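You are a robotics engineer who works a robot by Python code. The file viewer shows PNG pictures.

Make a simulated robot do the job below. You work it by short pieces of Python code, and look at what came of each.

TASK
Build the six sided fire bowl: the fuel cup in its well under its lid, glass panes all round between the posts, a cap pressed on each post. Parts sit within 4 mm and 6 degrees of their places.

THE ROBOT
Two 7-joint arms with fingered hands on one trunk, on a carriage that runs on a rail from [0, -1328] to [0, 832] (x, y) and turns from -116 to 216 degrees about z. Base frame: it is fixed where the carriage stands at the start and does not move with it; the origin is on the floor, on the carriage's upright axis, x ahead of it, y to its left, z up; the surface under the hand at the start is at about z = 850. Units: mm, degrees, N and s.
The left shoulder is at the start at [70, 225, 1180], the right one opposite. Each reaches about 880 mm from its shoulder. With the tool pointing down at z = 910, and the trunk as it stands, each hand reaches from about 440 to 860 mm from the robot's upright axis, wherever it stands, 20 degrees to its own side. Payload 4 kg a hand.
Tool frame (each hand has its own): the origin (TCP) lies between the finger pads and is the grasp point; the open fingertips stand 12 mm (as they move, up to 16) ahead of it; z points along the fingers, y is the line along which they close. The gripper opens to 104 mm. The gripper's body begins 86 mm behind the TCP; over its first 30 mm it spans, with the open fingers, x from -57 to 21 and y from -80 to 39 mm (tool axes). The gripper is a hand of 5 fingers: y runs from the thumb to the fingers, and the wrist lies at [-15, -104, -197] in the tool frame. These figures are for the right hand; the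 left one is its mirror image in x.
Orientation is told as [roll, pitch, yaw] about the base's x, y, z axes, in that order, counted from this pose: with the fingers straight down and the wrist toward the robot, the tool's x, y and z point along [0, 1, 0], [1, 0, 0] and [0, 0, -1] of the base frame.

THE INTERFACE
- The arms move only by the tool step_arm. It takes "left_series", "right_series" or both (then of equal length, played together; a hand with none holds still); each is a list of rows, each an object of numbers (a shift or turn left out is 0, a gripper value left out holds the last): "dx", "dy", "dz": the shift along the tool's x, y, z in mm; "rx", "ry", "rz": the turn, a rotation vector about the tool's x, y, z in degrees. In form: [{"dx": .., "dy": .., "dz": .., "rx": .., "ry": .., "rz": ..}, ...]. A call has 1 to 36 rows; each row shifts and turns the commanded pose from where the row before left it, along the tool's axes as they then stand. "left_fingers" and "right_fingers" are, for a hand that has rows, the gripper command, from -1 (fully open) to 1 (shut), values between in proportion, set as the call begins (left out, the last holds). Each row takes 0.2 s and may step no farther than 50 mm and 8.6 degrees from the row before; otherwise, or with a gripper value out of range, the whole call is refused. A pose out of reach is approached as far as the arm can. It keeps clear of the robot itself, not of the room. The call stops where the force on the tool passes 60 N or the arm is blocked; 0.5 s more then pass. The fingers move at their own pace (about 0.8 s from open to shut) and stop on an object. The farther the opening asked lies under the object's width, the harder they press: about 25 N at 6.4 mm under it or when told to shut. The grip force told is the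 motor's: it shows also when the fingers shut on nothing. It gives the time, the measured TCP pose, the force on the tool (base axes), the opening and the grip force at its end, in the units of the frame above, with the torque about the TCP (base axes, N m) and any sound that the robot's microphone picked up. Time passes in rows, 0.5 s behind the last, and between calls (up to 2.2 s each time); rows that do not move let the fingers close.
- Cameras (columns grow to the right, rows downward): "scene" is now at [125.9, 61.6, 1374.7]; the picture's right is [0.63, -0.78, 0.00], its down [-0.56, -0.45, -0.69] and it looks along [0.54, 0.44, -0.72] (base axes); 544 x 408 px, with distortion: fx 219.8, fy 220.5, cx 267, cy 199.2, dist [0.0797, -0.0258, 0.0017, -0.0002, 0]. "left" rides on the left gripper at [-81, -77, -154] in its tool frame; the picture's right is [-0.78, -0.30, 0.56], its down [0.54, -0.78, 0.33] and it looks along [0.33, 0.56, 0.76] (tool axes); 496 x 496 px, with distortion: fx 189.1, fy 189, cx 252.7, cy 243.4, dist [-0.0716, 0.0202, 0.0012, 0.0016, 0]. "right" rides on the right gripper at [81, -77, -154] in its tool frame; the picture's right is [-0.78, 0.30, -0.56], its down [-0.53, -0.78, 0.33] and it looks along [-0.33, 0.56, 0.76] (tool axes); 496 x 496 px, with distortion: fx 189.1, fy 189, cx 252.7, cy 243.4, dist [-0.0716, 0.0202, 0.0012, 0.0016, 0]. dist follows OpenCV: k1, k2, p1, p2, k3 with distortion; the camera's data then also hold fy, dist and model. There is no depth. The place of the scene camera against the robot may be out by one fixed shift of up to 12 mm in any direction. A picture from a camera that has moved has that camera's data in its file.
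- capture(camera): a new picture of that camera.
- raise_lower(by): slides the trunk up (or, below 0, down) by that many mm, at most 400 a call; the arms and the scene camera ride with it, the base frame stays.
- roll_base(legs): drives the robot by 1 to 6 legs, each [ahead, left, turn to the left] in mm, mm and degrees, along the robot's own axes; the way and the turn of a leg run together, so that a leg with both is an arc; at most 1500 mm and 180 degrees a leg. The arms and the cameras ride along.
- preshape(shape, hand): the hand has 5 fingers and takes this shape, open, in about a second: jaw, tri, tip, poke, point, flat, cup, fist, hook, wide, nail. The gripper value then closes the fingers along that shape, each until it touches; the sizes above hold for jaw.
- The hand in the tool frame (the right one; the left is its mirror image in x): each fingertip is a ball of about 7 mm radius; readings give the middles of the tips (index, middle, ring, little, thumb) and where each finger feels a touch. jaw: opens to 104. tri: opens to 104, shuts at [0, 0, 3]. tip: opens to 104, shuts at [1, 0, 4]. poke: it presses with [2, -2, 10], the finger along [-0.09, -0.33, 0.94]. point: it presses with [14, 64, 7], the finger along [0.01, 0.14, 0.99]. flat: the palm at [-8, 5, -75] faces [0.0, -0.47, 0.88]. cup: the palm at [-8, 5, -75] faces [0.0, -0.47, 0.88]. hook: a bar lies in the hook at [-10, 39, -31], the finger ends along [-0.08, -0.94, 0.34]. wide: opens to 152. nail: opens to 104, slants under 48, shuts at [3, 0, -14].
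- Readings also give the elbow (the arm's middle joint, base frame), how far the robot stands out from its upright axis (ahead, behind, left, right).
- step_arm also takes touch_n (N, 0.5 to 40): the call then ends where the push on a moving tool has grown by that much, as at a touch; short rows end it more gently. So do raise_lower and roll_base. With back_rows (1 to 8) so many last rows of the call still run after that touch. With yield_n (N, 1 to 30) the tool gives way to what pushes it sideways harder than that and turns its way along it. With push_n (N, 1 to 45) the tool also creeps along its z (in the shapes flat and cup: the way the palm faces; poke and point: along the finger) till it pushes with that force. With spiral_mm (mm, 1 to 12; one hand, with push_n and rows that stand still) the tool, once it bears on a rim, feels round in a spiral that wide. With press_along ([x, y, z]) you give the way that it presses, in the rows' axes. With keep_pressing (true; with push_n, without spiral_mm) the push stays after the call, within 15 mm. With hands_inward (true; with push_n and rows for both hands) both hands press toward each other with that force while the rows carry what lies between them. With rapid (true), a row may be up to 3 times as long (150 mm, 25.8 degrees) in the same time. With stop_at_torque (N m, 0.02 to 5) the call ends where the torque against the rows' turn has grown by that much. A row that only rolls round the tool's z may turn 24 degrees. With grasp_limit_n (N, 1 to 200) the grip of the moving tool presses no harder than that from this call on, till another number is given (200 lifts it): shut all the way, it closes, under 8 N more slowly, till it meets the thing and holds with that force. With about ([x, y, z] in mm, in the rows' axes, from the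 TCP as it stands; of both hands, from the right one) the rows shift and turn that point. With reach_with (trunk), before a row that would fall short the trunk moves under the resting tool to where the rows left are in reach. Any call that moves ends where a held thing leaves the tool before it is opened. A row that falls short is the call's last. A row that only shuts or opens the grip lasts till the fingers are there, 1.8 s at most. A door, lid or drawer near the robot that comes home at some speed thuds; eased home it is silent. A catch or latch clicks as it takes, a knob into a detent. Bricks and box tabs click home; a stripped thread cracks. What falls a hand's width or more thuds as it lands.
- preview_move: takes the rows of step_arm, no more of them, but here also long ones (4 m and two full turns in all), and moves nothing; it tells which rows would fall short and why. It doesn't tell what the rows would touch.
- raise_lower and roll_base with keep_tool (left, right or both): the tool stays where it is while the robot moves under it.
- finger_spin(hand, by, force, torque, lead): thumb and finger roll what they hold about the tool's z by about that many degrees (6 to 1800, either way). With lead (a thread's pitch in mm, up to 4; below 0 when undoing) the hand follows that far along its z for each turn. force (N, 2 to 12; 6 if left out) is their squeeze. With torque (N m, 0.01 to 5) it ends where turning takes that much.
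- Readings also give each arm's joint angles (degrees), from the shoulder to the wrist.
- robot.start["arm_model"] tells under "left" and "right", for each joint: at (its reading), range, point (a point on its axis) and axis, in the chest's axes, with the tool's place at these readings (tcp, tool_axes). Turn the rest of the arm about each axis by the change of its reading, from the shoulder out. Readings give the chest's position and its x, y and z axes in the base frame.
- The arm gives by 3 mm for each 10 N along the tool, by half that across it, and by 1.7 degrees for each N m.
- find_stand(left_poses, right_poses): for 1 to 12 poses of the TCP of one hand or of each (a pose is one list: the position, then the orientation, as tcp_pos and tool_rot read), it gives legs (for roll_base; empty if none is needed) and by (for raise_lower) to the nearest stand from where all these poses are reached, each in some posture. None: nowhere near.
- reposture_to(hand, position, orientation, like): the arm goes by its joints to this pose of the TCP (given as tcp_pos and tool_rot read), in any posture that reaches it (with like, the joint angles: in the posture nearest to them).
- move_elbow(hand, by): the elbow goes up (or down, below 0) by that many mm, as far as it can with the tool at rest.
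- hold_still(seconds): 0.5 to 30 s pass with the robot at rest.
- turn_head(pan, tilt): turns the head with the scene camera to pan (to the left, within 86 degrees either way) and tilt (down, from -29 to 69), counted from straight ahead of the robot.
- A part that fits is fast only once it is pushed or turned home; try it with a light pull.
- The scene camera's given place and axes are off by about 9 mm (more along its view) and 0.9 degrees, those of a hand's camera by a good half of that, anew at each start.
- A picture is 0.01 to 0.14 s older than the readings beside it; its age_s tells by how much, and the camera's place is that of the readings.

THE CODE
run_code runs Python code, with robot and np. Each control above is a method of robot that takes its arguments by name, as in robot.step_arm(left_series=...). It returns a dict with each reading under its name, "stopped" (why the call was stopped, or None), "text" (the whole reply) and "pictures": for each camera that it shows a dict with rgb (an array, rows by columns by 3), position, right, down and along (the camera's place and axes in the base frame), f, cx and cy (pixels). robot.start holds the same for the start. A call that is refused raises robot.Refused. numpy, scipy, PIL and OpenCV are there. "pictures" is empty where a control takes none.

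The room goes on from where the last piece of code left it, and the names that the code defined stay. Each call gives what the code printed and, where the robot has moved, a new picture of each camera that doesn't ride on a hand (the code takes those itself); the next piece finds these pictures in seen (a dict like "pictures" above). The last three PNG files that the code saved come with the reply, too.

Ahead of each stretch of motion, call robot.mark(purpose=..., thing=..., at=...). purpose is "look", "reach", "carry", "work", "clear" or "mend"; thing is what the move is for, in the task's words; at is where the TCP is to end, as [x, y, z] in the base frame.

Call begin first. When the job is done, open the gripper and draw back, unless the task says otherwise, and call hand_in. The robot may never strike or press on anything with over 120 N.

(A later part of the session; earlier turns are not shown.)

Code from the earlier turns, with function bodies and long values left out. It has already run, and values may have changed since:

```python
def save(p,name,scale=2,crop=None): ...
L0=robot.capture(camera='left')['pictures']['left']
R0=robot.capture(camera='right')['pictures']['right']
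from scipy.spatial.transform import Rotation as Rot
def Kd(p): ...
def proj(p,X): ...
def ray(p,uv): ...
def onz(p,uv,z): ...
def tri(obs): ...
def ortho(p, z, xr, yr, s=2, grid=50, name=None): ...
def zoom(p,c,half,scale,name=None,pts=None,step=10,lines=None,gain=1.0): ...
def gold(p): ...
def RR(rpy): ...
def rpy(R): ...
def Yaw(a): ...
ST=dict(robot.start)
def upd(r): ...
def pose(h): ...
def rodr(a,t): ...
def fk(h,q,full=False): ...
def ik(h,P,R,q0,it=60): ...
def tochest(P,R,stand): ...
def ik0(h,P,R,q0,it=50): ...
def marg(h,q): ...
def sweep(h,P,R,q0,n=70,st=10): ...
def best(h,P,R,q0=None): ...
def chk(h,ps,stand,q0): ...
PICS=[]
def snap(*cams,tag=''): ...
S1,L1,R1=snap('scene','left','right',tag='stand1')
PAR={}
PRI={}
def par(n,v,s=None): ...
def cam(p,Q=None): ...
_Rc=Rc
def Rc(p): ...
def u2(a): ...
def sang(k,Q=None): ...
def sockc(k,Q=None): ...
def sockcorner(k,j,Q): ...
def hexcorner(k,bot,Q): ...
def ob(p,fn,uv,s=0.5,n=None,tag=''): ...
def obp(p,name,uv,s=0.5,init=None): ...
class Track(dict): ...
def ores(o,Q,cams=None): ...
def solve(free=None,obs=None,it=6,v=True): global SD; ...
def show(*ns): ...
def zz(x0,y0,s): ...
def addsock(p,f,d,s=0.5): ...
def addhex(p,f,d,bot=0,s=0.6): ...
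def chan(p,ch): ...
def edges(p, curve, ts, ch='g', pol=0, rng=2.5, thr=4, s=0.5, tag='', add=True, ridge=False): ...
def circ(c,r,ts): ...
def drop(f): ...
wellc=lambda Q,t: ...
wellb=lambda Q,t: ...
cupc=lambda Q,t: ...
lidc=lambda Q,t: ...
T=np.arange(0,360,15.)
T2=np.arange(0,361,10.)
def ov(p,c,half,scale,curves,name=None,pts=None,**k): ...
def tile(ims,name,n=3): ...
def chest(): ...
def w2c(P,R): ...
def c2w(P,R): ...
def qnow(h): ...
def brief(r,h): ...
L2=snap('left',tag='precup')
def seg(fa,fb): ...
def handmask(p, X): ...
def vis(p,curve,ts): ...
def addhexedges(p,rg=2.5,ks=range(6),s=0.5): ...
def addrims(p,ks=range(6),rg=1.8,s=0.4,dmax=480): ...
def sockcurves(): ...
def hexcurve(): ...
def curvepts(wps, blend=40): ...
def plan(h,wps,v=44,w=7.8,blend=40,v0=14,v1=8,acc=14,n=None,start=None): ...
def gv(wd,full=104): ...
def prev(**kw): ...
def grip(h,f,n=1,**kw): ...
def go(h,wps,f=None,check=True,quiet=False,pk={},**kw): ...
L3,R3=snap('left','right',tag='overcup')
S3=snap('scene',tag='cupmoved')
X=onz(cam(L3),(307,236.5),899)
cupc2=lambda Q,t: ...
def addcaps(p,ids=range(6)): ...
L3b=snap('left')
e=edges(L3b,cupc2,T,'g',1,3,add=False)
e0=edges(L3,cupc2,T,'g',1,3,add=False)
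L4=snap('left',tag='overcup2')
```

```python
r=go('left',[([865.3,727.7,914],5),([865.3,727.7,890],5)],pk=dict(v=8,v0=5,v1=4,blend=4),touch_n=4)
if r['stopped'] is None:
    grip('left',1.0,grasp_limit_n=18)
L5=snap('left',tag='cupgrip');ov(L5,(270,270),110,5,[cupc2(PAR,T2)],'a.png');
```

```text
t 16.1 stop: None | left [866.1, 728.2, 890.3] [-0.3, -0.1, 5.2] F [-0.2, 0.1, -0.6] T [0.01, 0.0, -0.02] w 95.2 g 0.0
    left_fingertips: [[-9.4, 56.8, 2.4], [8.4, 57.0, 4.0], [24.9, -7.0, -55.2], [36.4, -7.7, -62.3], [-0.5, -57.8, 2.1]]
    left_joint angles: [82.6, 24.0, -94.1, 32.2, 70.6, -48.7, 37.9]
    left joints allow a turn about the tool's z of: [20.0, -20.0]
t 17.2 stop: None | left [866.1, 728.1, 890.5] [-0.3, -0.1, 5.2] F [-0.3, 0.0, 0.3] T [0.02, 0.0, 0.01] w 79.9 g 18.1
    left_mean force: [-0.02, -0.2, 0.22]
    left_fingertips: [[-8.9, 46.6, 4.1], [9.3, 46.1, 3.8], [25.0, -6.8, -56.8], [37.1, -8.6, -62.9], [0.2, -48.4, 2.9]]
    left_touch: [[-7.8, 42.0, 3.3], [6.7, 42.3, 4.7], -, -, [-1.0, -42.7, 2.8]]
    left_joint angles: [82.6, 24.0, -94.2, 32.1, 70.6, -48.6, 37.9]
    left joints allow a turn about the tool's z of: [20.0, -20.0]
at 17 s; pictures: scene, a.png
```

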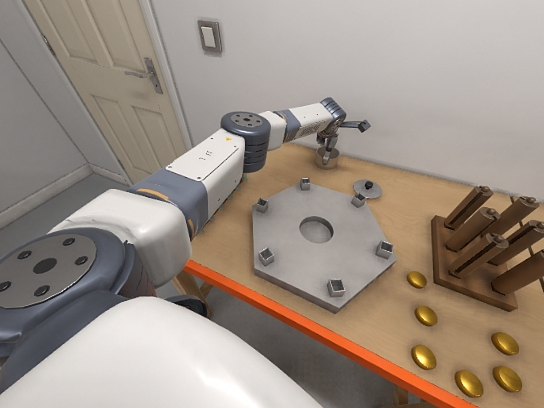

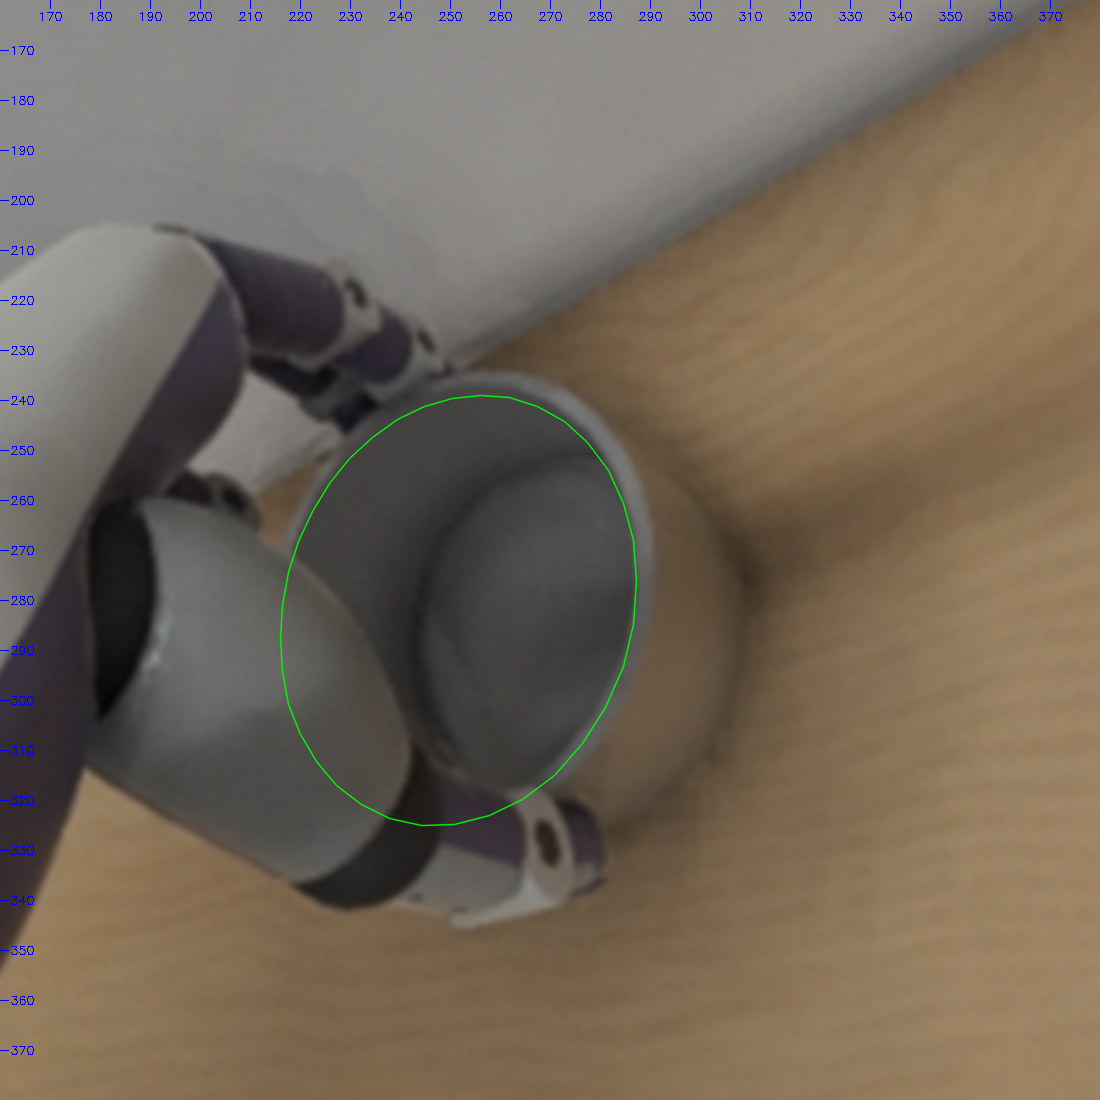

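```python
def tpose(p,Q=None):
    # tool pose at picture time incl. that picture's pose correction
    Q=PAR if Q is None else Q;h=p['cam'];st=p['st']
    P=np.array(st[h+'_tcp_pos'],float);R=RR(st[h+'_tool_rot'])
    return P,R
for p in PICS:
    if p['cam']!='scene':
        P,R=tpose(p);print(p['cam'],R.T@(p['position']-P),np.degrees(Rot.from_matrix(R.T@_Rc(p)).as_rotvec()))
robot.mark(purpose='carry',thing='fuel cup',at=[511,662,904])
hx=PAR['hex']
go('left',[([862,728,985],5),([hx[0],hx[1],985],10),([hx[0],hx[1],938],10)],pk=dict(blend=[50,35]))
L6,R6,S6=snap('left','right','scene',tag='cupover')
ov(L6,(300,290),130,4.5,[wellc(PAR,T2)],'a.png');ov(R6,(70,170),(70,110),6,[wellc(PAR,T2)],'b.png');
```

```text
left [ -82.3  -75.2 -154.2] [ -38.67  -38.42 -143.59]
right [  80.53  -78.37 -154.4 ] [-38.6   38.57 143.59]
left [ -81.32  -75.45 -152.8 ] [ -38.47  -38.43 -143.47]
right [  79.34  -77.6  -153.84] [-38.46  38.53 143.64]
left [ -82.13  -77.36 -153.65] [ -38.57  -38.26 -143.7 ]
left [ -80.92  -76.31 -154.7 ] [ -38.71  -38.58 -143.67]
right [  81.37  -78.2  -154.46] [-38.62  38.56 143.71]
left [ -80.92  -76.31 -154.7 ] [ -38.71  -38.58 -143.67]
left [ -80.56  -77.67 -153.38] [ -38.51  -38.57 -143.66]
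left [ -80.91  -77.21 -153.71] [ -38.65  -38.62 -143.54]
t 20.4 stop: None | left [510.2, 664.1, 938.2] [0.0, -0.1, 9.6] F [-0.2, -0.3, -1.8] T [0.0, 0.04, 0.0] w 79.8 g 18.0
    left_fingertips: [[-8.9, 46.6, 4.1], [9.3, 46.1, 3.8], [24.8, -3.6, -65.1], [37.0, -4.9, -70.2], [-0.5, -47.3, 3.5]]
    left_touch: [[-8.8, 42.2, 3.9], [7.2, 43.6, 3.7], -, -, [-0.8, -42.5, 1.9]]
    left_joint angles: [94.1, 48.9, -103.9, 129.9, 49.4, -91.0, 108.2]
    left joints allow a turn about the tool's z of: [260.0, -70.0]
at 20 s; pictures: scene, a.png, b.png
```

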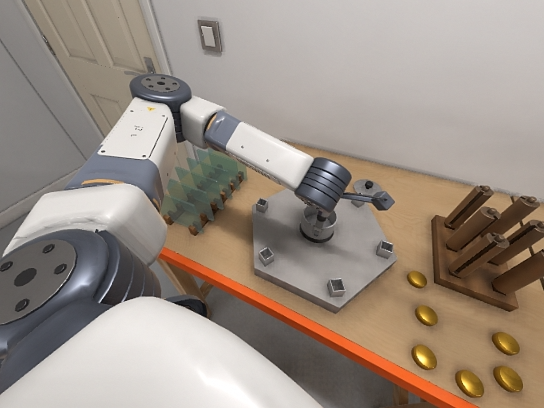

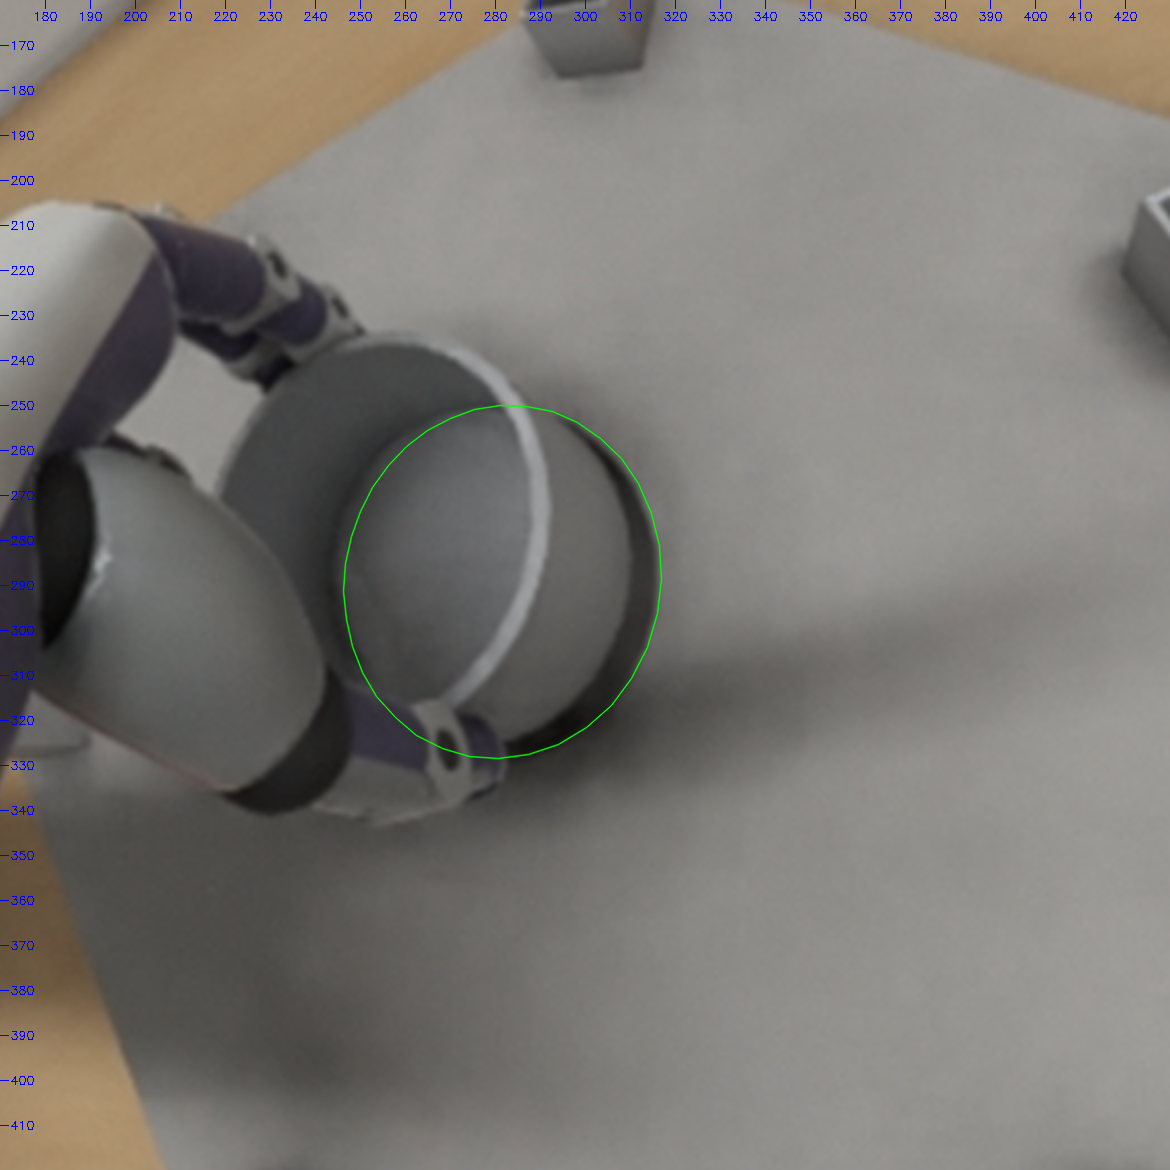

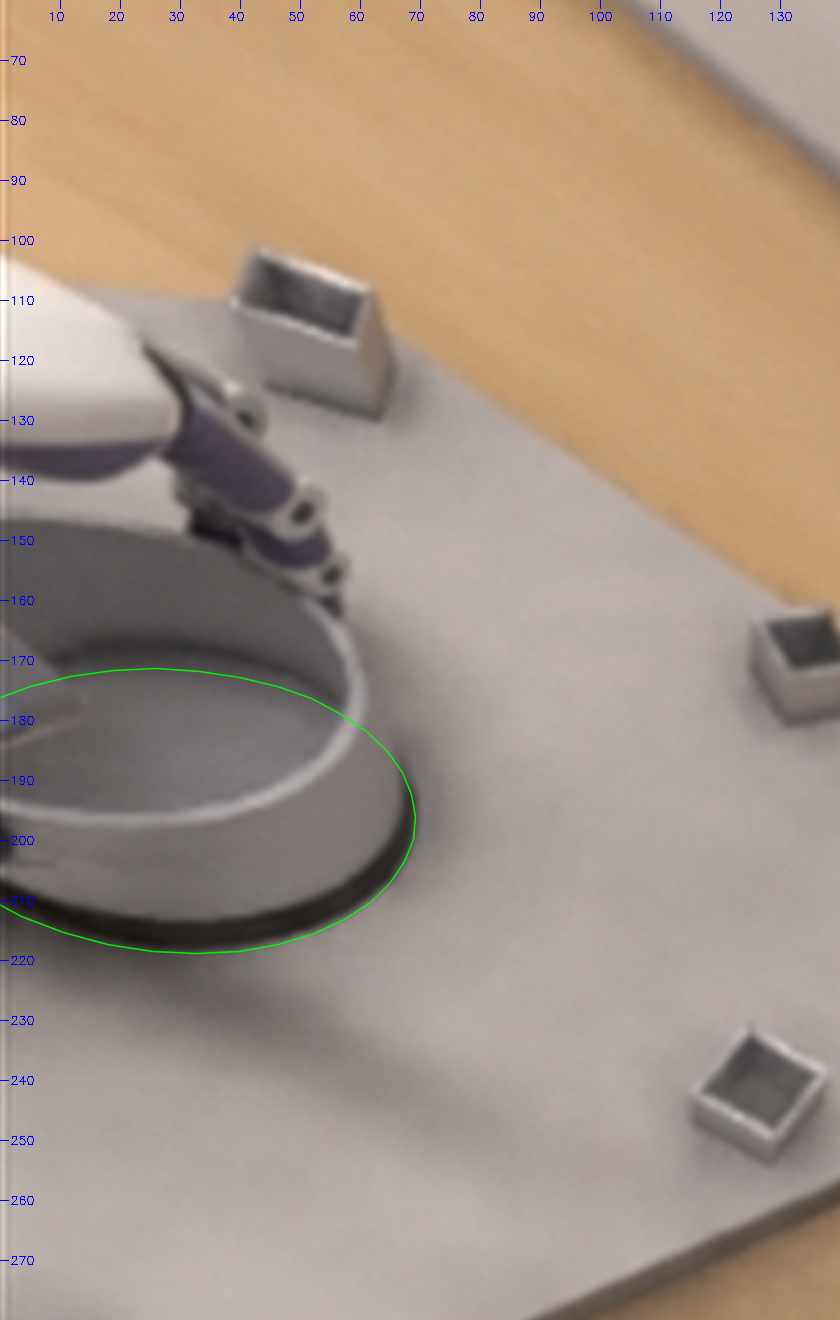

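```python
for p in(R3,R6): print(p['position'],p['right'],p['st']['right_tcp_pos'],p['st']['right_tool_rot'])
for p in(S1,S3,S6): print(p['position'],p['right'],p['st']['chest position'])
for p in(L4,L5): print(p['position'],p['right'],p['st']['left_tcp_pos'],p['st']['left_tool_rot'])
for n in PAR:
    if n[0]=='n':print(n,PICS[int(n[1:])]['cam'],PAR[n])
print(ST['right_joint angles'],R3['st']['right_joint angles'])
```

```text
[ 392.2  426.1 1292.3] [ 0.29 -0.78  0.56] [470.4, 345.0, 1137.7] [0.1, 0.0, 0.0]
[ 392.4  426.6 1292.2] [ 0.29 -0.78  0.56] [470.5, 345.5, 1137.7] [0.1, 0.0, -0.1]
[ 137.1  629.5 1374.8] [ 0.42 -0.91  0.  ] [0.9, 600.8, 1181.3]
[ 137.5  628.9 1374.8] [ 0.42 -0.91  0.  ] [0.6, 601.3, 1179.9]
[ 137.4  629.  1375.1] [ 0.42 -0.91  0.  ] [-0.2, 601.4, 1179.7]
[ 790.7  638.5 1075.1] [-0.22 -0.8  -0.56] [860.7, 726.3, 922.0] [0.2, 0.0, 5.2]
[ 796.2  641.3 1044.5] [-0.22 -0.8  -0.55] [866.1, 728.1, 890.5] [-0.3, -0.1, 5.2]
n5 right [ 0.17 -0.04  0.21 -0.01 -0.03 -0.02]
n4 left [-0.16  0.14  0.11 -0.   -0.    0.01]
n3 scene [ 0.07 -0.03 -0.1  -0.01  0.   -0.01]
n0 scene [-0.27  0.17  0.24  0.02  0.02  0.01]
n2 right [ 0.16  0.14  0.22  0.02 -0.03  0.01]
n1 left [ 0.03 -0.06 -0.09 -0.01  0.01 -0.  ]
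n6 left [ 0.31  0.08  0.01  0.01 -0.01 -0.01]
n7 left [-0.49 -0.42 -0.35 -0.01  0.02 -0.  ]
n9 scene [ 0.11 -0.21 -0.14 -0.01 -0.01 -0.  ]
n8 right [-0.34 -0.12 -0.43 -0.02  0.06  0.02]
n11 left [ 0.41  0.36  0.23  0.01 -0.01 -0.  ]
[105.5, 46.4, -79.9, 115.2, -101.5, 83.4, -124.3] [105.5, 46.5, -79.8, 115.2, -101.4, 83.4, -124.5]
at 20 s; pictures: none, as the robot has not moved
```

```python
def TT(P,r): M=np.eye(4);M[:3,:3]=RR(r) if np.ndim(r)==1 else r;M[:3,3]=P;return M
c=TT([770,790,1070],[0,0,10])
seq=[(([770.2,789.9,1070.0],[.1,-.3,9.8]),([830.79,782.04,918],[0,0,10]),L3),(([831.1,782.6,917.7],[0,.3,10]),([862,727.8,922],[0,0,5]),L4),(([860.7,726.3,922],[.2,0,5.2]),([865.3,727.7,890],[0,0,5]),L5),(([866.1,728.1,890.5],[-.3,-.1,5.2]),([hx[0],hx[1],938],[0,0,10]),L6)]
MOUNT={}
for h in('left','right'):
    o=[];rv=[]
    for p in PICS:
        if p['cam'] in('left','right'):
            P,R=tpose(p);a=R.T@(p['position']-P);b=Rot.from_matrix(R.T@_Rc(p)).as_rotvec()
            if p['cam']!=h:a=a*[-1,1,1];b=b*[1,-1,-1]
            o.append(a);rv.append(b)
    MOUNT[h]=TT(np.mean(o,0),Rot.from_rotvec(np.mean(rv,0)).as_matrix())
print(MOUNT['left'])
def camtool(p): return TT(p['position'],_Rc(p))@np.linalg.inv(MOUNT[p['cam']])
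print('L2',camtool(L2)[:3,3],rpy(camtool(L2)[:3,:3]))
for m,t,p in seq:
    c=c@np.linalg.inv(TT(*m))@TT(*t);ct=camtool(p)
    print('dead',c[:3,3],rpy(c[:3,:3]),'cam',ct[:3,3],rpy(ct[:3,:3]),'read',p['st']['left_tcp_pos'],p['st']['left_tool_rot'])
```

```text
[[  -0.78    0.53    0.33  -80.98]
 [  -0.3    -0.78    0.56  -77.02]
 [   0.56    0.33    0.76 -154.  ]
 [   0.      0.      0.      1.  ]]
L2 [ 769.48  788.72 1069.41] [ 0.12 -0.11  9.84]
dead [829.88 781.95 917.73] [-0.1  0.3 10.2] cam [831.85 783.02 918.56] [ 0.05  0.23 10.07] read [831.1, 782.6, 917.7] [0.0, 0.3, 10.0]
dead [860.97 727.27 922.13] [-0.1  -0.01  5.2 ] cam [860.09 726.46 921.3 ] [ 0.13 -0.02  5.19] read [860.7, 726.3, 922.0] [0.2, 0.0, 5.2]
dead [865.59 728.5  890.13] [-0.3  -0.01  5.  ] cam [866.21 728.22 890.39] [-0.25 -0.18  5.13] read [866.1, 728.1, 890.5] [-0.3, -0.1, 5.2]
dead [510.19 664.04 938.2 ] [0.01 0.09 9.8 ] cam [510.59 664.78 937.85] [-0.11 -0.08  9.73] read [510.2, 664.1, 938.2] [0.0, -0.1, 9.6]
at 20 s; pictures: none, as the robot has not moved
```

```python
CMD={'left':c.copy()}
CMD['right']=TT([470.4,345.2,1138.0],[0.05,0,-0.05])
def applyrows(M,rows):
    M=M.copy()
    for r in rows:
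        D=TT([r.get('dx',0),r.get('dy',0),r.get('dz',0)],Rot.from_rotvec(np.radians([r.get('rx',0),r.get('ry',0),r.get('rz',0)])).as_matrix());M=M@D
    return M
def meas(h): return TT(*pose(h))
def cmd(h): return CMD[h][:3,3].copy(),CMD[h][:3,:3].copy()
def after(h,rows,r,special=False):
    if r['stopped'] is None and not special and 'touch' not in str(r['stopped']):
        CMD[h]=applyrows(CMD[h],rows)
    else: CMD[h]=meas(h)
    d=meas(h)[:3,3]-CMD[h][:3,3];dr=np.degrees(Rot.from_matrix(meas(h)[:3,:3]@CMD[h][:3,:3].T).as_rotvec())
    return d,dr
def go(h,wps,f=None,check=True,quiet=False,pk={},tail=0,**kw):
    rows=plan(h,wps,start=cmd(h),**pk)+[dict(dz=0)]*tail;a={h+'_series':rows}
    if check:
        t=prev(**a)
        if 'every row is in reach' not in t: print('PREVIEW',t);raise RuntimeError('short')
    if f is not None:a[h+'_fingers']=f
    r=upd(robot.step_arm(**a,**kw))
    d,dr=after(h,rows,r,any(k in kw for k in('push_n','yield_n')))
    if not quiet:brief(r,h);print('    meas-cmd',d,dr)
    return r
par('cup3',[510,664,947.5])
cupc3=lambda Q,t:circ(Q['cup3'],Q['cupr'][0],t)
for rg in(3,2):
    drop(lambda o:o[0] is L6 or o[0] is R6)
    e1=edges(L6,cupc3,np.r_[-120:75:10],'g',1,rg,tag='cup');e2=edges(R6,cupc3,np.r_[-140:60:10],'g',1,rg,tag='cup')
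    e3=edges(L6,wellc,np.r_[-150:-50:10],'g',1,rg,tag='well');e4=edges(R6,wellc,np.r_[-150:-50:10],'g',1,rg,tag='well')
    addrims(L6);addrims(R6);addhexedges(L6,rg,ks=(4,5,3));addhexedges(R6,rg,ks=(3,4,5));solve()
show('cup3','hex','hexd','sock','m_left','m_right')
cb=PAR['cup3']-[0,0,49]
ov(L6,(280,285),70,8,[cupc3(PAR,T2),wellc(PAR,T2),circ(cb,42.6,T2)],'a.png');ov(R6,(45,185),(45,50),10,[cupc3(PAR,T2),wellc(PAR,T2),circ(cb,42.6,T2)],'b.png');
```

```text
rms 0.58 n 1224
rms 0.59 n 1235
cup3 [510.99 661.95 947.95] +- [1.39 1.35 1.81]
hex [510.16 662.75   0.09] +- [1.29 1.27 0.06]
hexd [887.55 199.67 851.52] +- [1.6  0.27 1.56]
sock [164.55  12.28 918.25] +- [0.22 0.04 1.59]
m_left [0.18 0.89 3.64 0.27 0.12 0.14] +- [1.37 1.37 1.5  0.06 0.06 0.06]
m_right [-1.61  0.55 -0.83  0.22 -0.18 -0.3 ] +- [1.53 1.42 1.58 0.07 0.08 0.07]
at 20 s; pictures: a.png, b.png
```

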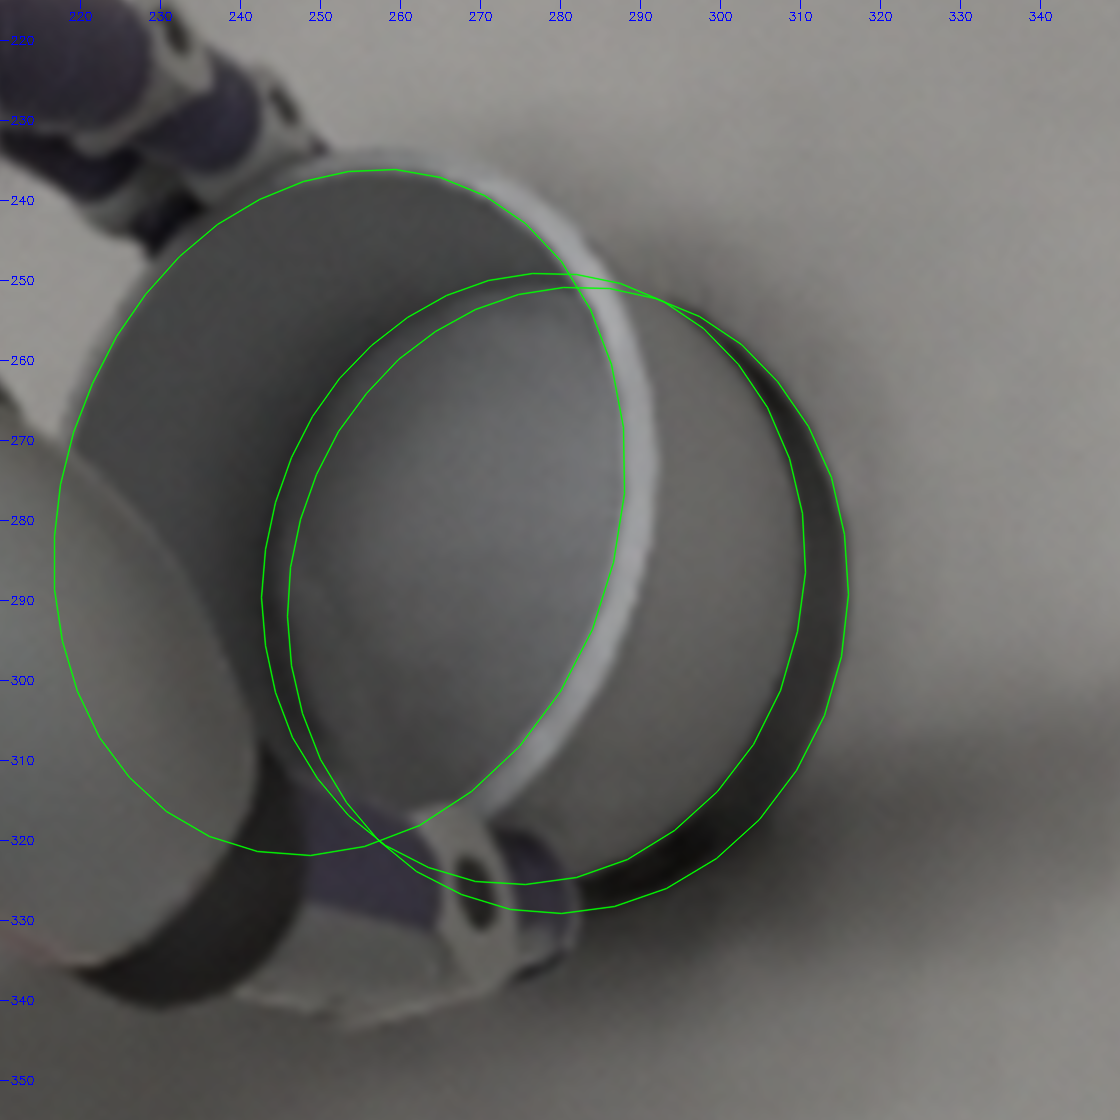

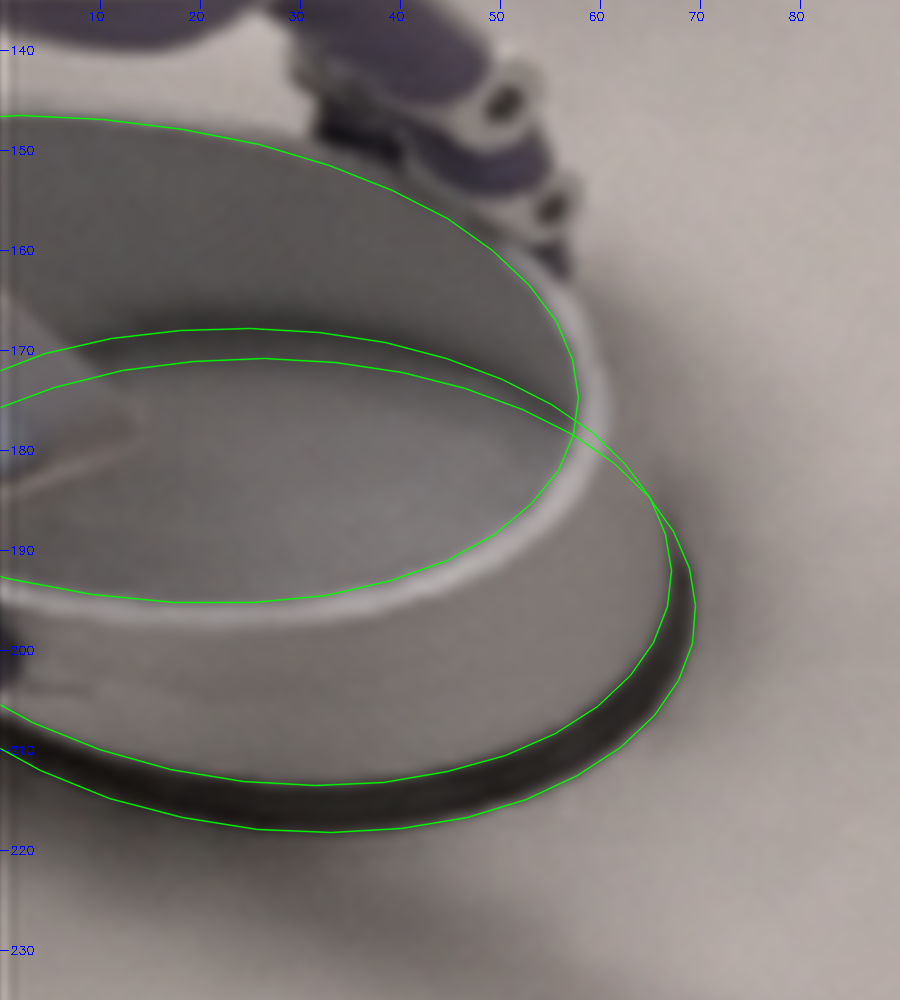

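```python
PRI['cup3']=(np.array([510.3,663.7,948.]),np.array([.9,.9,50]))
P,R=cmd('left');d=PAR['hex'][:2]-PAR['cup3'][:2]
r=go('left',[([P[0]+d[0],P[1]+d[1],930],10),([P[0]+d[0],P[1]+d[1],898],10)],pk=dict(v=6,v0=5,v1=3,acc=2,blend=3),touch_n=4)
L7,R7=snap('left','right',tag='cupin')
ov(L7,(280,285),70,8,[wellc(PAR,T2)],'a.png');
```

```text
t 22.7 stop: stopped in row 8 (left hand): the force on the tool changed by as much as was asked; the commanded pose now lies on the row's line, as far along as the tool got | left [510.1, 664.4, 905.5] [0.0, -0.2, 9.6] F [0.6, 0.7, -0.9] T [0.03, -0.03, -0.02] w 79.8 g 18.2
    left_fingertips: [[-8.9, 46.6, 4.1], [9.3, 46.1, 3.8], [24.8, -3.6, -65.1], [37.0, -4.9, -70.2], [-0.5, -47.3, 3.5]]
    left_touch: [[-8.6, 42.8, 3.6], [7.3, 42.8, 3.8], -, -, [-0.2, -41.4, 1.1]]
    left_joint angles: [89.7, 48.3, -105.7, 128.9, 44.2, -89.5, 110.0]
    left joints allow a turn about the tool's z of: [260.0, -70.0]
    stopped in row 8 (left hand): the force on the tool changed by as much as was asked; the commanded pose now lies on the row's line, as far along as the tool got
    meas-cmd [0. 0. 0.] [0. 0. 0.]
at 23 s; pictures: scene, a.png
```

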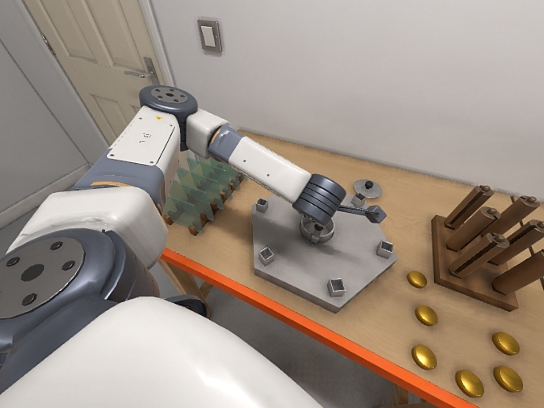

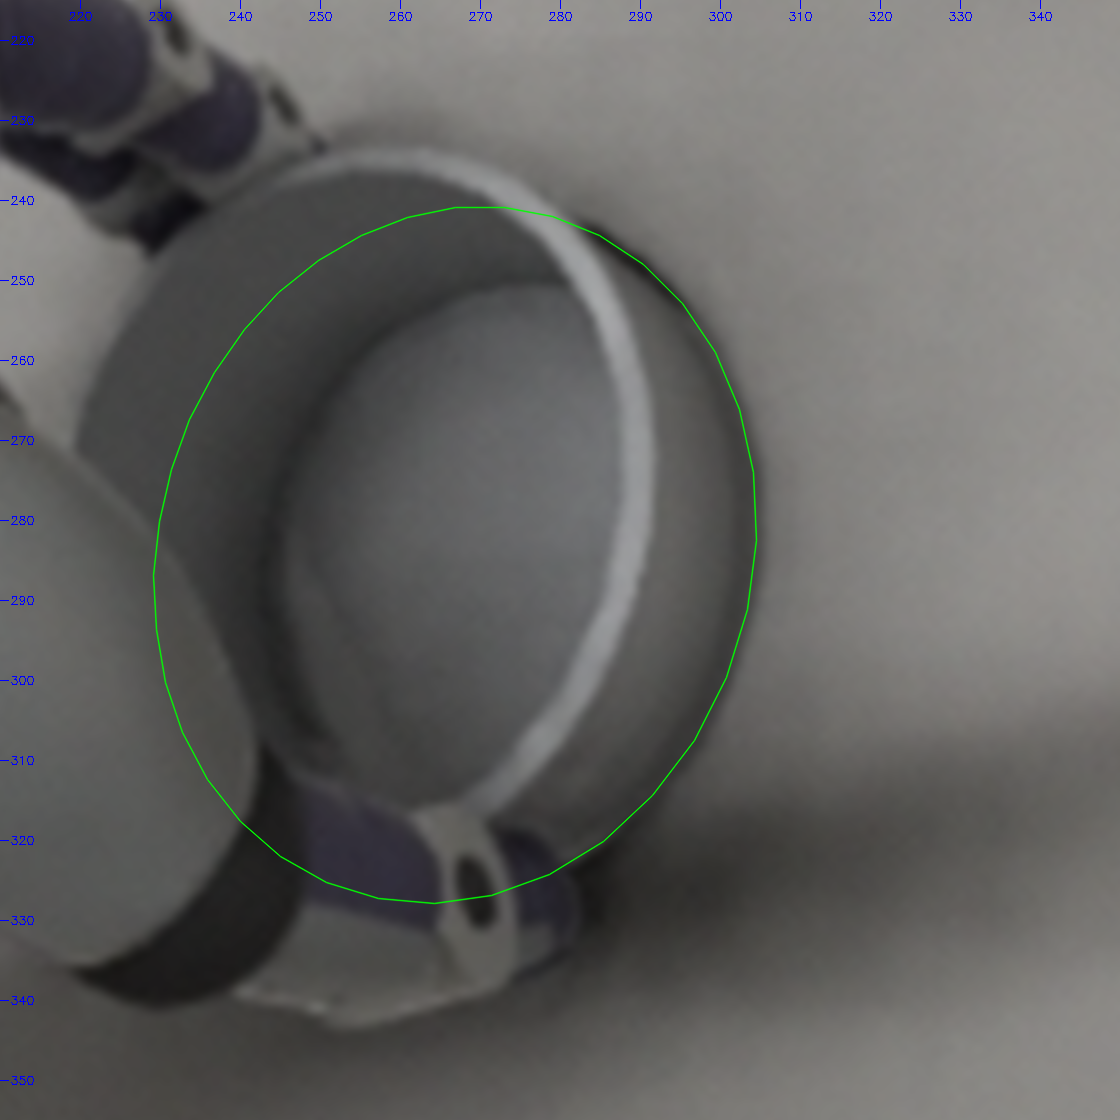

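```python
def after(h,rows,r,special=False):
    if special: CMD[h]=meas(h)
    elif r['stopped'] is None: CMD[h]=applyrows(CMD[h],rows)
    elif "row's line" in r['stopped']:
        m=meas(h)[:3,3];M=CMD[h];bst=(1e9,None)
        for row in rows:
            for s in np.linspace(0,1,41):
                N=applyrows(M,[{k:v*s for k,v in row.items()}]);e=np.linalg.norm(N[:3,3]-m)
                if e<bst[0]:bst=(e,N)
            M=applyrows(M,[row])
        CMD[h]=bst[1]
    else: CMD[h]=meas(h)
    d=meas(h)[:3,3]-CMD[h][:3,3];dr=np.degrees(Rot.from_matrix(meas(h)[:3,:3]@CMD[h][:3,:3].T).as_rotvec())
    return d,dr
CMD['left']=TT([P[0]+d[0],P[1]+d[1],905.5],[0,0,10])
def go(h,wps,f=None,check=True,quiet=False,pk={},tail=0,head=0,**kw):
    rows=[dict(dz=0)]*head+plan(h,wps,start=cmd(h),**pk)+[dict(dz=0)]*tail;a={h+'_series':rows}
    if check:
        t=prev(**a)
        if 'every row is in reach' not in t: print('PREVIEW',t);raise RuntimeError('short')
    if f is not None:a[h+'_fingers']=f
    r=upd(robot.step_arm(**a,**kw))
    d,dr=after(h,rows,r,any(k in kw for k in('push_n','yield_n')))
    if not quiet:brief(r,h);print('    meas-cmd',d,dr)
    return r
solve();show('lid','knob','hex','m_left')
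lid=PAR['lid'].copy();P,R=cmd('left')
robot.mark(purpose='clear',thing='fuel cup',at=[P[0],P[1],960])
go('left',[([P[0],P[1],945],10)],f=-1,head=2,pk=dict(v0=12,v1=20))
robot.mark(purpose='reach',thing='lid',at=[lid[0],lid[1],875])
go('left',[([P[0]+40,P[1]-15,975],8),([lid[0]-10,lid[1]+4,975],0),([lid[0],lid[1],915],0)],f=gv(50),pk=dict(blend=40))
L8,R8,S8=snap('left','right','scene',tag='overlid')
ov(L8,(280,285),70,8,[lidc(PAR,T2)],'a.png',pts=[PAR['knob']]);ov(R8,(45,185),(45,50),10,[wellc(PAR,T2)],'b.png');
```

```text
rms 0.59 n 1235
lid [776.05 561.08 852.91  45.68] +- [0.87 0.83 1.65 0.12]
knob [775.69 561.03 871.11] +- [1.69 1.21 2.1 ]
hex [509.65 663.86   0.07] +- [0.81 0.79 0.06]
m_left [-0.57  1.84  3.8   0.28  0.13  0.16] +- [1.13 0.96 1.35 0.06 0.06 0.06]
t 25.5 stop: None | left [508.7, 665.5, 943.7] [0.0, -0.1, 9.6] F [-0.7, -0.1, 0.7] T [0.03, -0.01, 0.0] w 103.0 g 0.1
    left_fingertips: [[-8.9, 56.6, 4.1], [8.6, 58.9, 3.5], [24.8, -7.3, -56.2], [36.2, -8.2, -62.2], [-1.0, -59.9, 2.2]]
    left_joint angles: [93.3, 49.4, -101.8, 130.5, 49.9, -92.3, 107.4]
    left joints allow a turn about the tool's z of: [260.0, -70.0]
    meas-cmd [-0.66  0.66 -1.3 ] [ 0.02 -0.1  -0.4 ]
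t 28.2 stop: None | left [775.7, 561.8, 913.4] [0.2, 0.0, -0.2] F [-0.1, 1.2, -0.2] T [0.0, 0.0, 0.03] w 49.2 g 0.0
    left_fingertips: [[-8.9, 31.9, 4.1], [8.9, 32.2, 4.3], [24.6, -6.9, -54.9], [36.2, -8.2, -62.2], [-0.2, -31.8, 3.7]]
    left_joint angles: [87.2, 20.4, -98.1, 58.6, 59.2, -60.9, 63.8]
    left joints allow a turn about the tool's z of: [70.0, -50.0]
    meas-cmd [-0.35  0.71 -1.6 ] [ 0.2 -0.  -0.2]
at 28 s; pictures: scene, a.png, b.png
```

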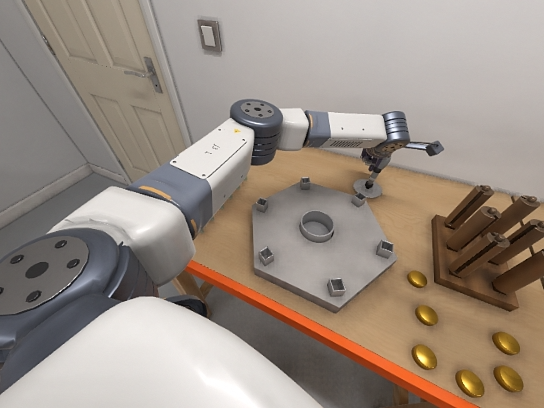

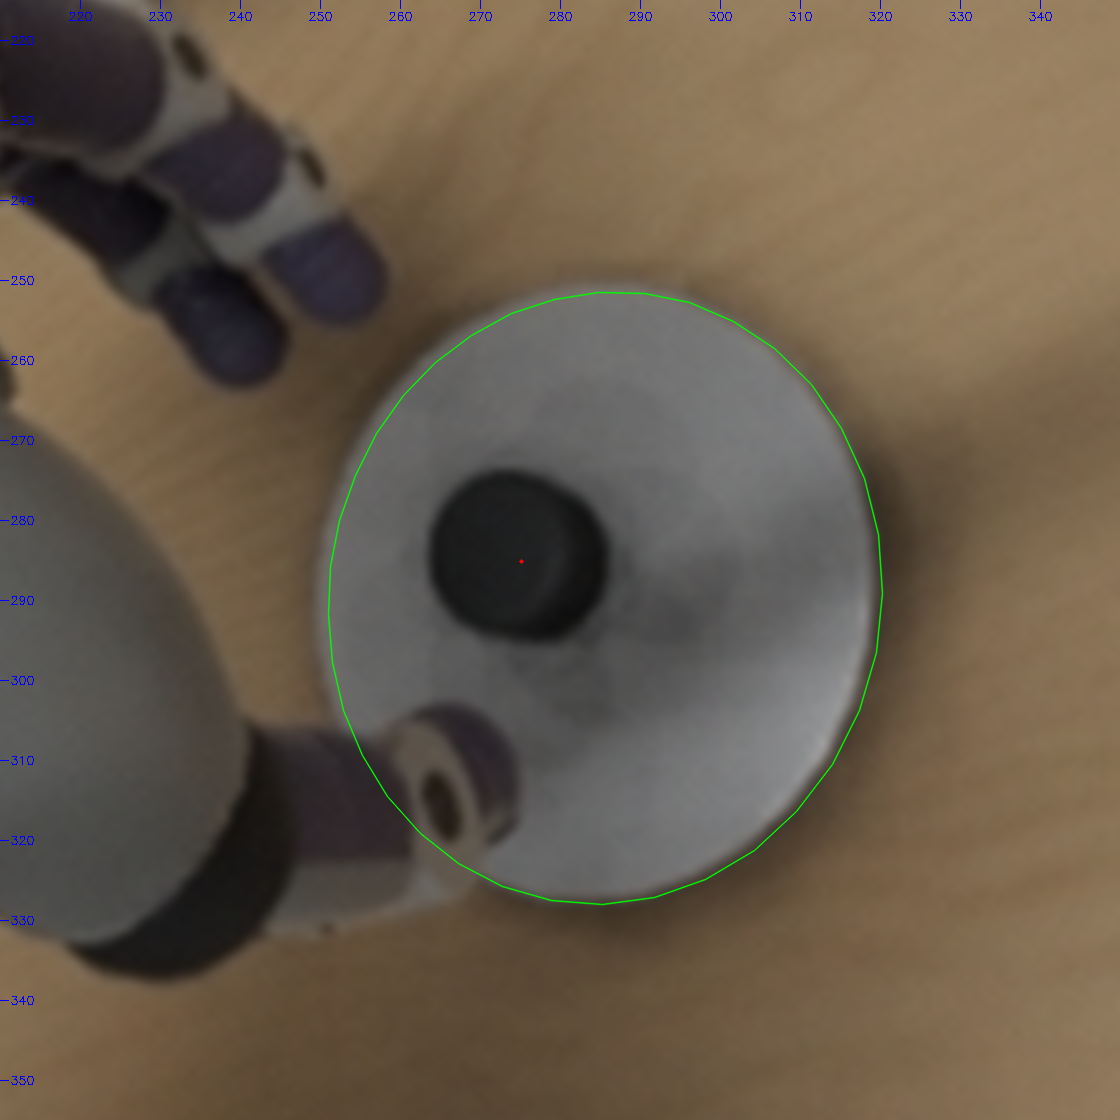

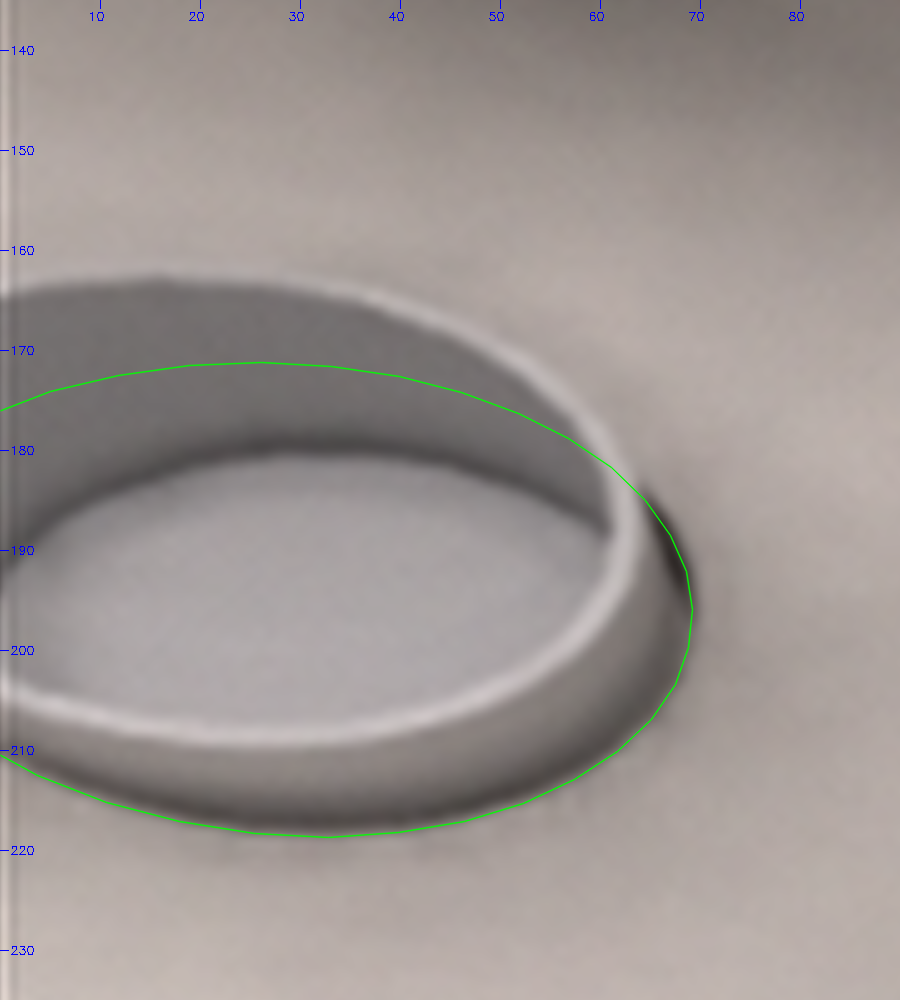

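```python
def sync(h,g=0.4):
    M=meas(h);C_=CMD[h]
    C_[:3,3]+=g*(M[:3,3]-C_[:3,3]);C_[:3,:3]=Rot.from_rotvec(g*Rot.from_matrix(M[:3,:3]@C_[:3,:3].T).as_rotvec()).as_matrix()@C_[:3,:3]
sync('left',0.8)
par('cup4',[509.5,664,915]);cupc4=lambda Q,t:circ(Q['cup4'],Q['cupr'][0],t)
for rg in(3,2):
    drop(lambda o:o[0] is L8 or o[0] is R8 or o[0] is S8)
    edges(L8,lidc,np.r_[-150:130:12],'sat',1,rg,tag='lid');edges(R8,cupc4,T,'g',1,rg,tag='cup');edges(S8,cupc4,T,'g',1,rg,tag='cup')
    addrims(R8);addhexedges(R8,rg,ks=(3,4));addhexedges(S8,rg,ks=(1,2,3,4));addrims(L8);addcaps(S8);addcaps(R8);solve()
show('lid','knob','cup4','hex','m_left')
lid=PAR['lid'].copy()
kn=[circ([lid[0],lid[1],z],12,T2) for z in(866,878)]
tile([ov(L8,PAR['knob'],20,12,kn),ov(L2,PAR['knob'],20,12,kn),ov(R3,PAR['knob'],20,12,kn),ov(L1,PAR['knob'],20,12,kn),ov(S1,PAR['knob'],20,12,kn),ov(R0,PAR['knob'],20,12,kn)],'a.png')
```

```text
rms 0.59 n 1390
rms 0.59 n 1392
lid [776.26 561.17 853.83  45.92] +- [0.83 0.8  1.63 0.11]
knob [775.8  561.14 871.9 ] +- [1.68 1.19 2.09]
cup4 [509.35 664.66 914.15] +- [0.96 0.88 1.83]
hex [509.9  663.77   0.09] +- [0.79 0.77 0.05]
m_left [-0.42  1.78  3.62  0.29  0.09  0.16] +- [1.11 0.92 1.33 0.05 0.05 0.06]
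at 28 s; pictures: a.png
```

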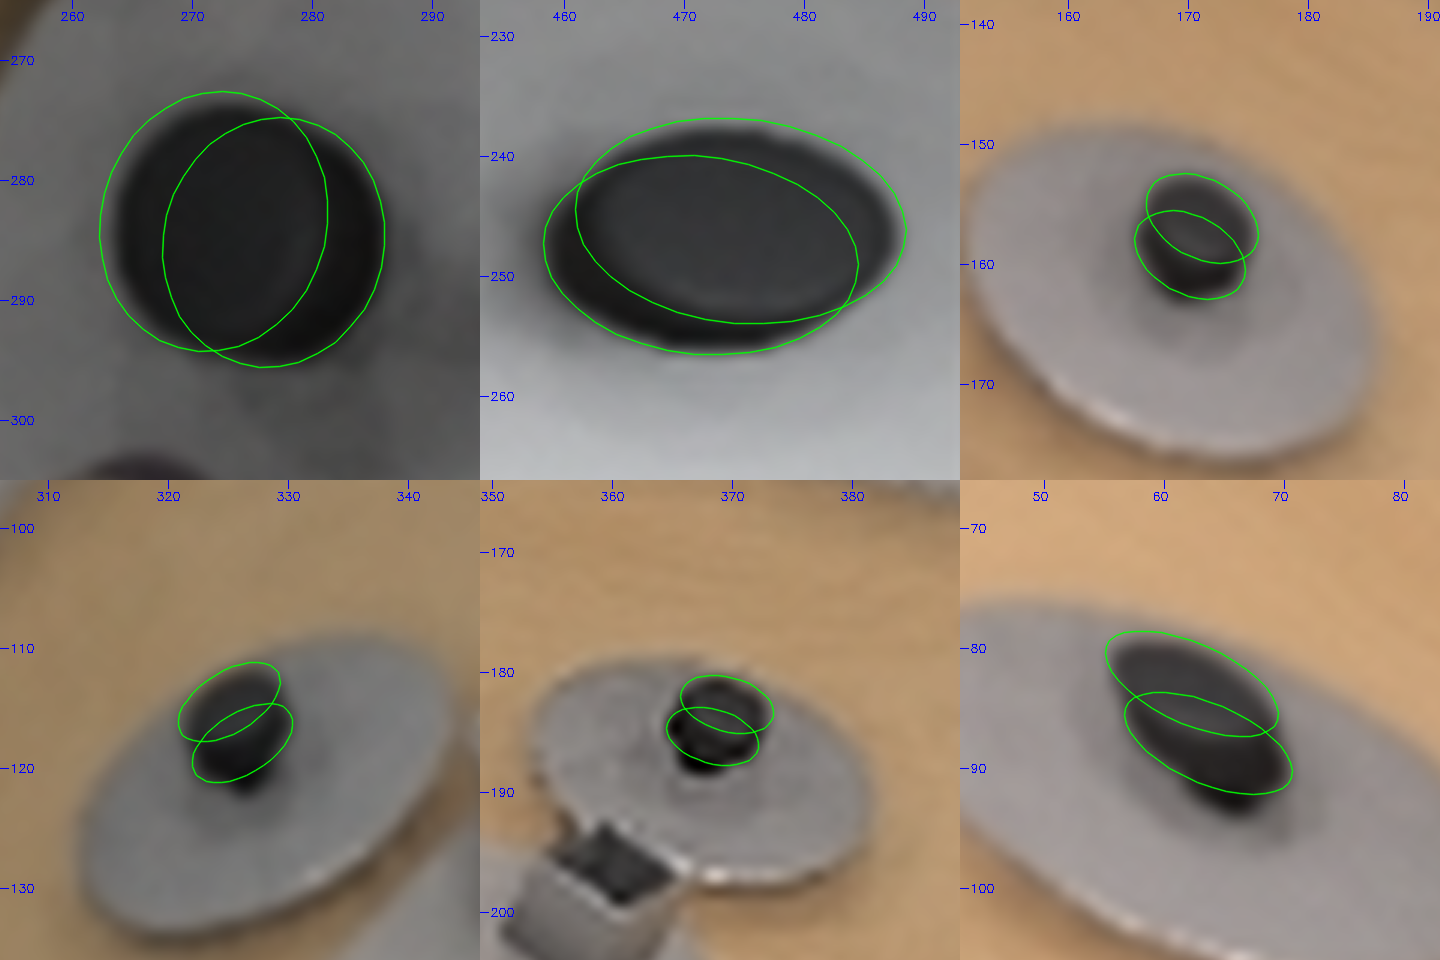

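```python
go('left',[([lid[0],lid[1],874.3],0)],pk=dict(v=20,v0=12,v1=5,acc=8));sync('left')
grip('left',1.0,grasp_limit_n=15)
L9=snap('left',tag='lidgrip');ov(L9,(275,285),70,8,[lidc(PAR,T2)],'a.png');
```

```text
t 29.3 stop: None | left [776.4, 559.6, 874.1] [-0.3, -0.1, 0.2] F [-0.5, 0.0, 0.8] T [-0.01, 0.01, 0.0] w 49.2 g 0.1
    left_fingertips: [[-8.9, 31.9, 4.1], [8.9, 32.2, 4.3], [24.6, -6.9, -54.9], [36.2, -8.2, -62.2], [-0.2, -31.8, 3.7]]
    left_joint angles: [83.9, 19.1, -99.7, 56.3, 57.2, -57.2, 66.2]
    left joints allow a turn about the tool's z of: [70.0, -50.0]
    meas-cmd [ 0.14 -1.57 -0.2 ] [-0.3 -0.1  0.2]
t 31.1 stop: None | left [776.2, 559.6, 874.3] [-0.2, -0.1, 0.2] F [-1.0, 0.4, 0.6] T [-0.02, 0.0, 0.05] w 16.3 g 11.1
    left_mean force: [0.25, -0.08, 0.06]
    left_fingertips: [[-8.5, 14.9, 3.9], [9.1, 13.8, 4.7], [24.5, -7.4, -58.4], [36.3, -7.6, -63.8], [0.4, -17.5, 3.0]]
    left_touch: [[-6.1, 10.0, 3.7], [5.9, 10.5, 4.5], -, -, [0.2, -10.9, 2.6]]
    left_joint angles: [83.9, 19.1, -99.7, 56.3, 57.1, -57.2, 66.3]
    left joints allow a turn about the tool's z of: [70.0, -50.0]
at 31 s; pictures: scene, a.png
```

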